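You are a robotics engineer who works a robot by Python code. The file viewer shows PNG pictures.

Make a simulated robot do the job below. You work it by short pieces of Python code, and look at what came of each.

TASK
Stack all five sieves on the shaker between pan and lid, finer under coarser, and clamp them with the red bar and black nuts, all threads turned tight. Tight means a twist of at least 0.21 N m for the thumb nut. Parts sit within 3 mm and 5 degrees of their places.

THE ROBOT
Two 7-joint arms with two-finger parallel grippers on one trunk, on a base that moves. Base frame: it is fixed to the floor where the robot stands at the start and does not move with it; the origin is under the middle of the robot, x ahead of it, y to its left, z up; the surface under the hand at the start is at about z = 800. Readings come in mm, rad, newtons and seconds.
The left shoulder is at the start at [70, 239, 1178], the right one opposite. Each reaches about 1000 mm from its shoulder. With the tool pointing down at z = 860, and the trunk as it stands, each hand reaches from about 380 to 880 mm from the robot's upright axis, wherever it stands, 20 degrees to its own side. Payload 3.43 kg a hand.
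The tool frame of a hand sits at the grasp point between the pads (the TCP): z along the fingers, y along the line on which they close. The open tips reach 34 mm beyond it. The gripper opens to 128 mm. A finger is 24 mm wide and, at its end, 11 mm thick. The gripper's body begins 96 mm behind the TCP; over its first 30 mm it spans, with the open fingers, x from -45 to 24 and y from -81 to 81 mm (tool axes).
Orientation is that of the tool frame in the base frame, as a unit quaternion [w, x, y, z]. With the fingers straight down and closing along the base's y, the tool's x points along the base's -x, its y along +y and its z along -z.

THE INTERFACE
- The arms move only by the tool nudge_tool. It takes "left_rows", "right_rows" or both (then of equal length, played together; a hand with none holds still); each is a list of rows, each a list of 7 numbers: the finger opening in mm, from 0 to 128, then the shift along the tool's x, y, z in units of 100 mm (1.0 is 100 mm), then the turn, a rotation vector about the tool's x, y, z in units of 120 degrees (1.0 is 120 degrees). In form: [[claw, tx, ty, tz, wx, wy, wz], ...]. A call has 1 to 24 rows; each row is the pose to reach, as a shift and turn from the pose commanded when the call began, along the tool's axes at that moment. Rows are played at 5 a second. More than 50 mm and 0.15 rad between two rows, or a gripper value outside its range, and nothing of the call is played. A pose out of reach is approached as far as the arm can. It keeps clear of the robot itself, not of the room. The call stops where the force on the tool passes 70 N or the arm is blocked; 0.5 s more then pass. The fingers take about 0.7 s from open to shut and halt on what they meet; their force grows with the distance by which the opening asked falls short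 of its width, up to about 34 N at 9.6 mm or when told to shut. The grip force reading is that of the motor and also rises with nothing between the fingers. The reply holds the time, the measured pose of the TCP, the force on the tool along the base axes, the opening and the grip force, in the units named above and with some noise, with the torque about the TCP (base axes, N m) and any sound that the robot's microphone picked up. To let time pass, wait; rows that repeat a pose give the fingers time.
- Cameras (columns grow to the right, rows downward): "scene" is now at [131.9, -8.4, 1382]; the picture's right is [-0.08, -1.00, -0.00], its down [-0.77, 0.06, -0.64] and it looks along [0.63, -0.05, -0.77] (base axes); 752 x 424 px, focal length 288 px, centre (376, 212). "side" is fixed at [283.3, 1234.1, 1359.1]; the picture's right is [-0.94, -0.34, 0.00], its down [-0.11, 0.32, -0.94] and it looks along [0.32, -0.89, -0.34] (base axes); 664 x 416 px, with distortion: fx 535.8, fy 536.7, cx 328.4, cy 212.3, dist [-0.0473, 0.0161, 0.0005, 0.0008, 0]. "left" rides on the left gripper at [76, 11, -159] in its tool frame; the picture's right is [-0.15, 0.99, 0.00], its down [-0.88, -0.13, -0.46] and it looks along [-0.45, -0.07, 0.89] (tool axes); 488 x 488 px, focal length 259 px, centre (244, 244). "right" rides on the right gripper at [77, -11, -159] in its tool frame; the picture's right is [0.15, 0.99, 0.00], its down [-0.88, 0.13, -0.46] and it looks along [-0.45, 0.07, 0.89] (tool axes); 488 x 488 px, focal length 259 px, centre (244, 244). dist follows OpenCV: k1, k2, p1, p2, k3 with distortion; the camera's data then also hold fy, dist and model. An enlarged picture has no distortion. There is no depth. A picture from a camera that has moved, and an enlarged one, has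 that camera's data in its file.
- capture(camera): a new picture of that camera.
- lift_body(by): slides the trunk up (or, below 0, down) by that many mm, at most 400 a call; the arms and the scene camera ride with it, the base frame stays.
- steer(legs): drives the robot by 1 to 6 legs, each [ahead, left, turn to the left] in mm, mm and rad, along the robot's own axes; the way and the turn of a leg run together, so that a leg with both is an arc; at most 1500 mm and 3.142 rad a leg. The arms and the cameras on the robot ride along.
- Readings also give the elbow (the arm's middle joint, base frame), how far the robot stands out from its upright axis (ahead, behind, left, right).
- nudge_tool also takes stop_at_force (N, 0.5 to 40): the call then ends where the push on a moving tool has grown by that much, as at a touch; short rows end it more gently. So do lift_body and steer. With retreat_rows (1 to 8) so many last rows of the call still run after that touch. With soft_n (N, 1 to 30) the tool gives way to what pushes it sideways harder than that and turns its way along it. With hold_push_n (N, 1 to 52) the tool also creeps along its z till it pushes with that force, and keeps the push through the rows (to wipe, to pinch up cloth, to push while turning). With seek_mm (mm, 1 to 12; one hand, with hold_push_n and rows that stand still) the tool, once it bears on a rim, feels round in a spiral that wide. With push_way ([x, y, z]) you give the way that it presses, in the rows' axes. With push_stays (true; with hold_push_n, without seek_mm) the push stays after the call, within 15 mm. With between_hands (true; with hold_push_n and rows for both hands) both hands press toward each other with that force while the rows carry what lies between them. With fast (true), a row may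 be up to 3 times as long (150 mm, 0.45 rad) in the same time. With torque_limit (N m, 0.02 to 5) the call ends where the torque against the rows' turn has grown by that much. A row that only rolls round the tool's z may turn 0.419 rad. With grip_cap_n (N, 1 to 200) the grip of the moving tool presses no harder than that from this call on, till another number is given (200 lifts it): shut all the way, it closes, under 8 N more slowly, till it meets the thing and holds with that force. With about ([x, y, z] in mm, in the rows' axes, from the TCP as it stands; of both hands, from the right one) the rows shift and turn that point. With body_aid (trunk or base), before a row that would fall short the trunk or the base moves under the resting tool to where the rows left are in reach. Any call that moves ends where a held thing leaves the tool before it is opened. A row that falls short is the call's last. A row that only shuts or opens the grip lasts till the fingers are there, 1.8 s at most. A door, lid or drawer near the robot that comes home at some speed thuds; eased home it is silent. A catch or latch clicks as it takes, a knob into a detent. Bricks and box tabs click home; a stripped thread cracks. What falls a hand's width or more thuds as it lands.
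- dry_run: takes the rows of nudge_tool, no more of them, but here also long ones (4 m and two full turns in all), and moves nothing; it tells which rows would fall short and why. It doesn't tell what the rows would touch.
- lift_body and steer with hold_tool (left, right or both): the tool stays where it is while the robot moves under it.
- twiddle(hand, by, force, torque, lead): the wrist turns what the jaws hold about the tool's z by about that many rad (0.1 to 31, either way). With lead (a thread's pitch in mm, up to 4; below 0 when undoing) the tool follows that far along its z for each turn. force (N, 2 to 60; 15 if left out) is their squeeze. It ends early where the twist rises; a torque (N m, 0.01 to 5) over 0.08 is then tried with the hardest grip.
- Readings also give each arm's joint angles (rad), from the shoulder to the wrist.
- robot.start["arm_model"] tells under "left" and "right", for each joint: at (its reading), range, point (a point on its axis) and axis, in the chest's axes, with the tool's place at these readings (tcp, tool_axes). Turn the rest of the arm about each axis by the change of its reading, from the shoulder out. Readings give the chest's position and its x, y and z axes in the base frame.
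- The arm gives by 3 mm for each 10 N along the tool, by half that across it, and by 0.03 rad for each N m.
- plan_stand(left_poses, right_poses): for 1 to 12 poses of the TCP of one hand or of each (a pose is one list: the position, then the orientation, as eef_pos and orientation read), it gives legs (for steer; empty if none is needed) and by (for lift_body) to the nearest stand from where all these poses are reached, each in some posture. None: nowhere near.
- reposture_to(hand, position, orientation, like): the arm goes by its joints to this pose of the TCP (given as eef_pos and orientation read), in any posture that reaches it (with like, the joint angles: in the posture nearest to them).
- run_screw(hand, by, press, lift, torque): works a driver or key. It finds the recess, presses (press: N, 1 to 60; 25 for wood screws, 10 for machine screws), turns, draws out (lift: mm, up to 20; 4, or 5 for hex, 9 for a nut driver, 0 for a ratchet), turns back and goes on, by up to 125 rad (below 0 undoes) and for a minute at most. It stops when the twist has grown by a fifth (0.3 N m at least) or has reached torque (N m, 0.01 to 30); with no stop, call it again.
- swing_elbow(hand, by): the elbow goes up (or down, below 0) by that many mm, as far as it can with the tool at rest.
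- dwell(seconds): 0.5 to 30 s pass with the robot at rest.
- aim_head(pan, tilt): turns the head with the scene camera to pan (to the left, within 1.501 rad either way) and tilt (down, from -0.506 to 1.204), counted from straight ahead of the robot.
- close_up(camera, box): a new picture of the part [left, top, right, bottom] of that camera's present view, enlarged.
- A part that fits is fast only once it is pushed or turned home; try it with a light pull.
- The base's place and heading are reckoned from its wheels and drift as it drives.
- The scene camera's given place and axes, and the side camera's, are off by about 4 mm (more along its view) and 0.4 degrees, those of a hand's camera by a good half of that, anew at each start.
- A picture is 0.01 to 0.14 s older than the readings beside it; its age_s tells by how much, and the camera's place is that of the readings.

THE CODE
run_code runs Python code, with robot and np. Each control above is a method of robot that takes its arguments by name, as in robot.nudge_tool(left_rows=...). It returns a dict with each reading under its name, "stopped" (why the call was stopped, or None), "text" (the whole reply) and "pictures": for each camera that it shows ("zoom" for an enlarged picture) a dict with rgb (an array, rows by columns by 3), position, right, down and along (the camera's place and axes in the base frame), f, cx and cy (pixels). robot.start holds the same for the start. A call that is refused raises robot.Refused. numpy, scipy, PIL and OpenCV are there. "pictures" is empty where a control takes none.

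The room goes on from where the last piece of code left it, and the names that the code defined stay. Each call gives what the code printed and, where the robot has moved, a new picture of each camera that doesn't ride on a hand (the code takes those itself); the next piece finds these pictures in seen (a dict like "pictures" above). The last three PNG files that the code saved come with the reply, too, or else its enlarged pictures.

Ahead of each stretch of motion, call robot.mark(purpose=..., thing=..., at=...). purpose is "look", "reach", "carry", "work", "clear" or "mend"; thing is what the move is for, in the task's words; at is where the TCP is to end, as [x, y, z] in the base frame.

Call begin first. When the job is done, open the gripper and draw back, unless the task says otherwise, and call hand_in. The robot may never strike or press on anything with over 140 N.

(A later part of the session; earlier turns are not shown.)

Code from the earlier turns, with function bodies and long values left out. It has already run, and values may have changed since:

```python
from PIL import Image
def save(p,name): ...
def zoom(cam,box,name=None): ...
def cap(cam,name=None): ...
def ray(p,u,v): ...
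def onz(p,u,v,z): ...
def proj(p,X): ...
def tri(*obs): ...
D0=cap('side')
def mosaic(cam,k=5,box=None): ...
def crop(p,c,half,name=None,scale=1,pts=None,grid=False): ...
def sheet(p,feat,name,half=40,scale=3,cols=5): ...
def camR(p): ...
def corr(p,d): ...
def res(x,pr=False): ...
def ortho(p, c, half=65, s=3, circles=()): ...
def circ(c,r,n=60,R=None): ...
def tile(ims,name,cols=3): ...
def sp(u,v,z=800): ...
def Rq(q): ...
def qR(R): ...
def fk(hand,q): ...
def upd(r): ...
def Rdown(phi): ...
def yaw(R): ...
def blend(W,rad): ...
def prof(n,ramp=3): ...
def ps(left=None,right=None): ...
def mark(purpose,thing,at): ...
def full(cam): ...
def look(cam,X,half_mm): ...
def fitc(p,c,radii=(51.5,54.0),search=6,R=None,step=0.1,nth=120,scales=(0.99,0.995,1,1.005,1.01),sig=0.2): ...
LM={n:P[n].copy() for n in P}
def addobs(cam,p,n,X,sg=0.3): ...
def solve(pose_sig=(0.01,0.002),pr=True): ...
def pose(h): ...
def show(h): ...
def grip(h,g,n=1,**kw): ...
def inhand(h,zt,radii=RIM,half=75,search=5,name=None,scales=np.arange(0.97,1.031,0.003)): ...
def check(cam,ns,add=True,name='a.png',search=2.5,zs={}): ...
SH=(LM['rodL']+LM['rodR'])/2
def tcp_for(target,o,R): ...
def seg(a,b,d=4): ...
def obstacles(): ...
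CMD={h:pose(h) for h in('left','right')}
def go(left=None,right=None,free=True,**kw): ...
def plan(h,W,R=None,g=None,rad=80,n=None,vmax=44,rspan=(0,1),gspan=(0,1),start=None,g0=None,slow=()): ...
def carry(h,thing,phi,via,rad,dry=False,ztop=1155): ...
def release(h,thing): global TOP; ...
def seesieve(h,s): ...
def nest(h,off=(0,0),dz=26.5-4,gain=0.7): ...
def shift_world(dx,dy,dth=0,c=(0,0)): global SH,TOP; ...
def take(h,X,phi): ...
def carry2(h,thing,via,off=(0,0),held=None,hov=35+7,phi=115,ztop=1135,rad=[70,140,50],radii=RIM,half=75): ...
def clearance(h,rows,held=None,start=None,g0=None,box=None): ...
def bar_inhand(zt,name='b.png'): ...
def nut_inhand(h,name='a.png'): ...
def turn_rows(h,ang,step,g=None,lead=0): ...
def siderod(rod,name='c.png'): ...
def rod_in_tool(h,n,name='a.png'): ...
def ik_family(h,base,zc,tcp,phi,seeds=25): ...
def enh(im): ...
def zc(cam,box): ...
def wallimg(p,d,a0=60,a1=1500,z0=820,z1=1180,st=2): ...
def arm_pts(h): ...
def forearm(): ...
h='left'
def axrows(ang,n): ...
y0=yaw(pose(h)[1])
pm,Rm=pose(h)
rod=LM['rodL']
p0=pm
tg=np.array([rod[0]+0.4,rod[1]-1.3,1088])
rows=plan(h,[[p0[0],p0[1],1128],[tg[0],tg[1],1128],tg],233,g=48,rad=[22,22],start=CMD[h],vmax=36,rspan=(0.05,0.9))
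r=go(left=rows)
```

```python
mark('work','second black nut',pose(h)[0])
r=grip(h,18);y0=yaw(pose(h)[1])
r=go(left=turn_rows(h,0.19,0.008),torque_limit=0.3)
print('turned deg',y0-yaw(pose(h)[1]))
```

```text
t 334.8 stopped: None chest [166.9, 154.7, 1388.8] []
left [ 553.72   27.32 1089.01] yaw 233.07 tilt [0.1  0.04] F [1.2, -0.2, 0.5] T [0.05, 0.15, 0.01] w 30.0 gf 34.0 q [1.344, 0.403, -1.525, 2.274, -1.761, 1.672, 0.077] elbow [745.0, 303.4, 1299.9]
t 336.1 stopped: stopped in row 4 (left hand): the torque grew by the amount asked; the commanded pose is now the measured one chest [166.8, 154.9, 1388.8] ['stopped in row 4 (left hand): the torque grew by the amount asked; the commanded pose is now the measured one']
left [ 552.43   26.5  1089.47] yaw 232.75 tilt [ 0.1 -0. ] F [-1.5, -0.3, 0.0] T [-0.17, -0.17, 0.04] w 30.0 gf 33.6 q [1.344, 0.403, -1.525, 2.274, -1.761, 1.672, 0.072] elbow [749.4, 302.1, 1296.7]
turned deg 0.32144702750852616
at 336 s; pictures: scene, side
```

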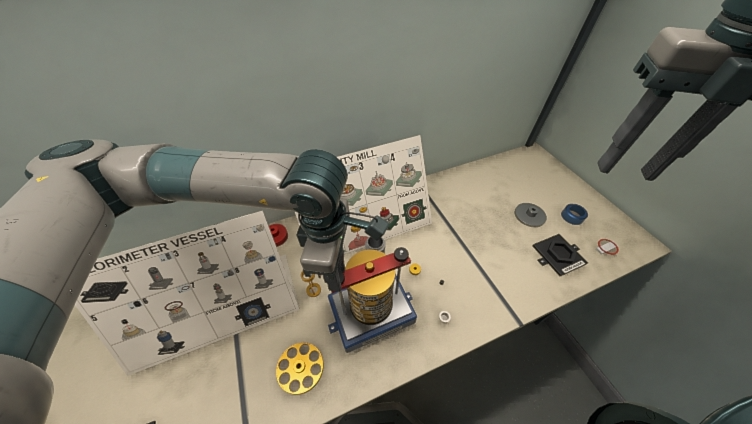

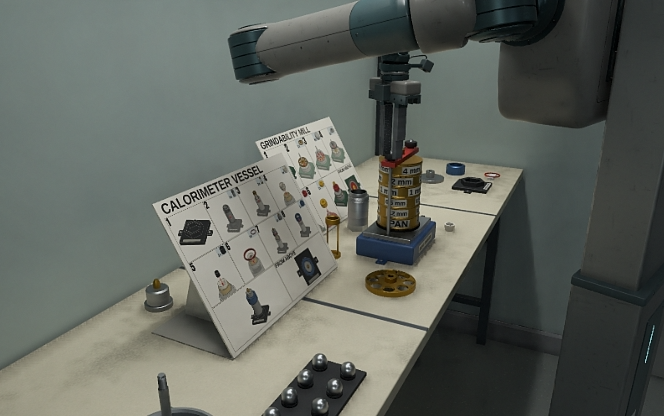

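```python
end=[660,300,1250]
mark('clear','second black nut',end)
r=grip(h,50)
CMD[h]=pose(h);p0=CMD[h][0]
rows=plan(h,[[p0[0],p0[1],1170],end],233,g=110,rad=50,start=CMD[h],vmax=46,gspan=(0.2,0.7))
assert clearance(h,rows)>5
t_=robot.dry_run(left_rows=rows)['text'];assert t_.startswith('every'),t_
r=go(left=rows)
a=look('side',[SH[0],SH[1],965],125);crop(a,(332,207),(200,207),'a.png',2.4,pts=[[SH[0],SH[1],z] for z in range(860,1080,10)]);
a=look('scene',[SH[0],SH[1],980],130);save(a,'b.png')
check('scene',['rodL','rodR','knob','ynut','cage'],add=False,name=None);print('mid of rods',SH,'knob',LM['knob'])
D9=cap('side');Image.fromarray(np.hstack([D0['rgb'],D9['rgb']])).save('c.png')
```

```text
t 336.6 stopped: None chest [167.0, 154.7, 1388.8] []
left [ 552.85   26.29 1089.71] yaw 232.75 tilt [0.07 0.06] F [0.1, -0.4, 0.2] T [0.01, -0.02, -0.04] w 50.2 gf 0.0 q [1.346, 0.403, -1.524, 2.272, -1.759, 1.672, 0.07] elbow [749.4, 302.1, 1296.7]
clearance {'rods': (19.6, 0.0), 'calo': (165.2, 8.0), 'mill': (262.3, 0.0), 'stack': (18.4, 0.0), 'vessel': (174.9, 0.0), 'knob': (36.6, 0.0)} rows 12
t 339.6 stopped: None chest [168.1, 156.4, 1391.1] []
left [ 659.75  300.21 1250.54] yaw 232.90 tilt [-0.13  0.09] F [-0.2, -0.1, 0.4] T [0.01, 0.01, -0.02] w 109.8 gf 0.1 q [1.517, 1.225, -1.157, 2.412, -1.307, 1.824, -0.564] elbow [649.9, 629.8, 1396.0]
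   track err [-0.25  0.21  0.54]
scene rodL [ 552.61   28.25 1071.54] d [0. 0. 0.] score 0.93 r 3.05
scene rodR [ 534.38 -114.63 1071.65] d [ 0.  -0.1  0. ] score 0.92 r 3.02
scene knob [ 544.5  -43.1 1062.5] d [-0.7 -0.2  0. ] score 0.91 r 7.05
scene ynut [ 587.88 -218.82  818.25] d [-0.2  0.   0. ] score 0.92 r 5.25
scene cage [509.89 175.93 824.5 ] d [ 0.  -0.1  0. ] score 0.94 r 6.87
mid of rods [ 543.49  -43.14 1071.59] knob [ 545.2  -42.9 1062.5]
at 340 s; pictures: scene, side, a.png, b.png, c.png
```

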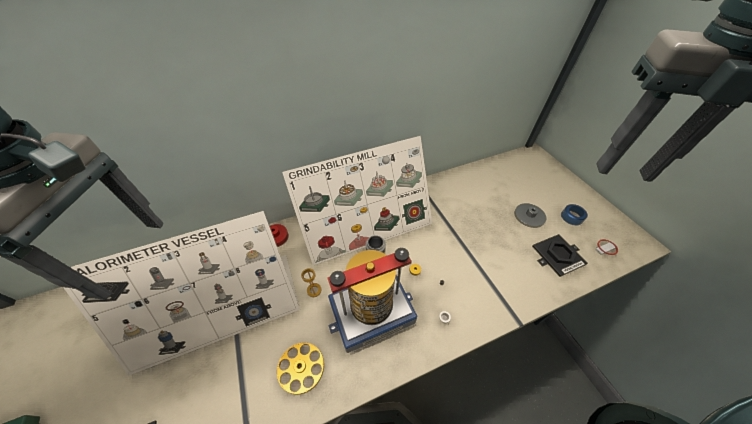

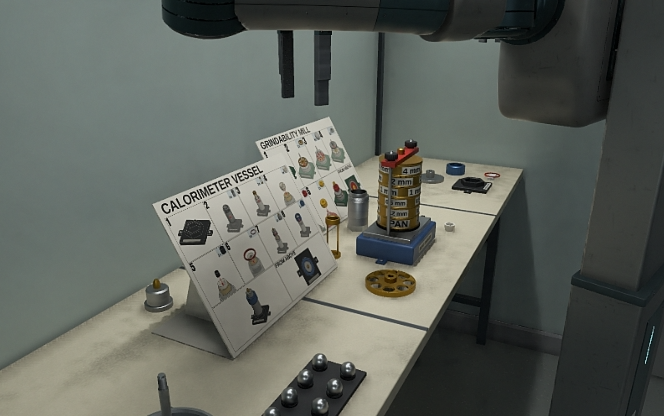

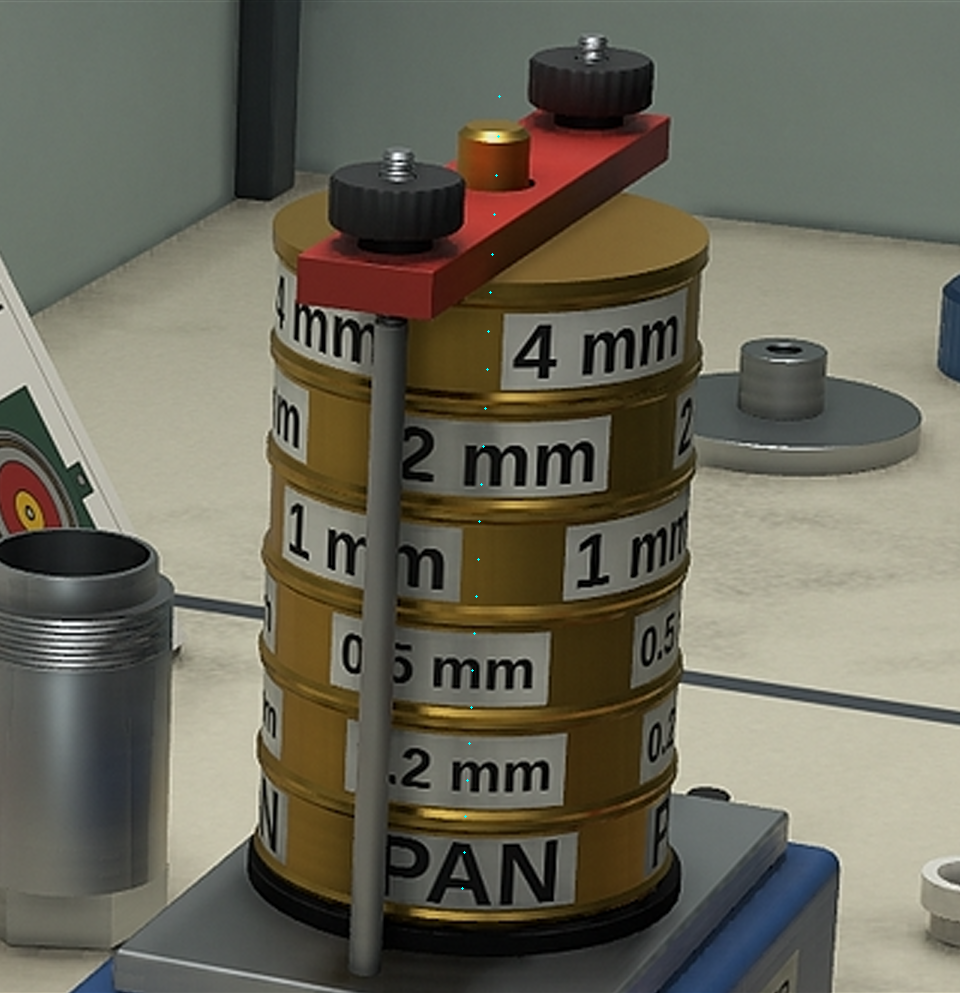

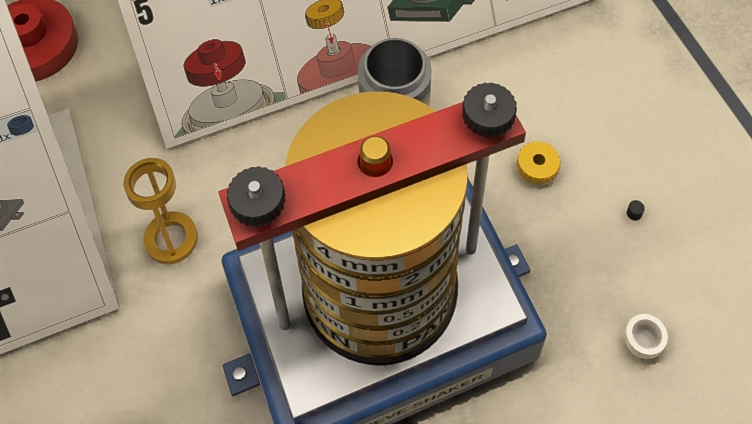

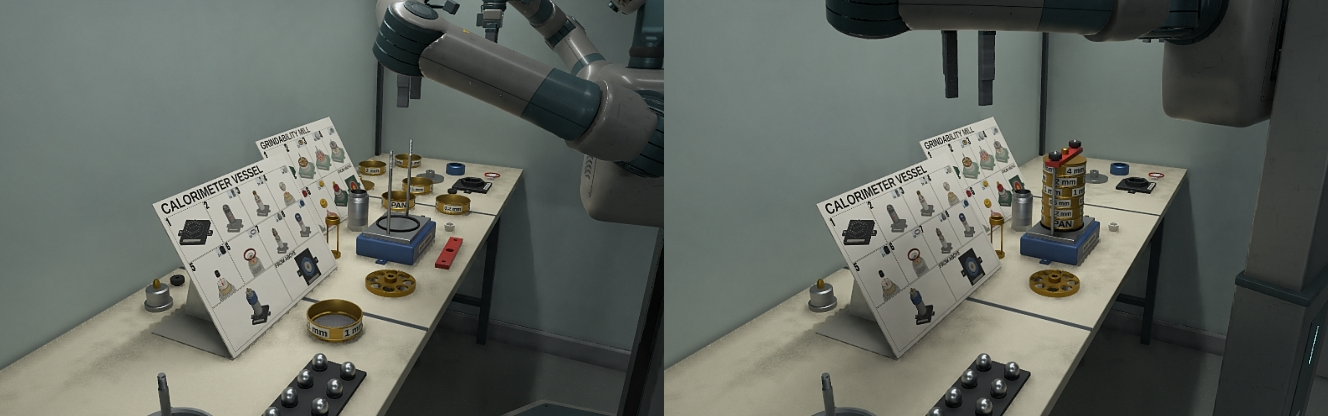

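Request:
hand_in()

```text
Handed in.
```

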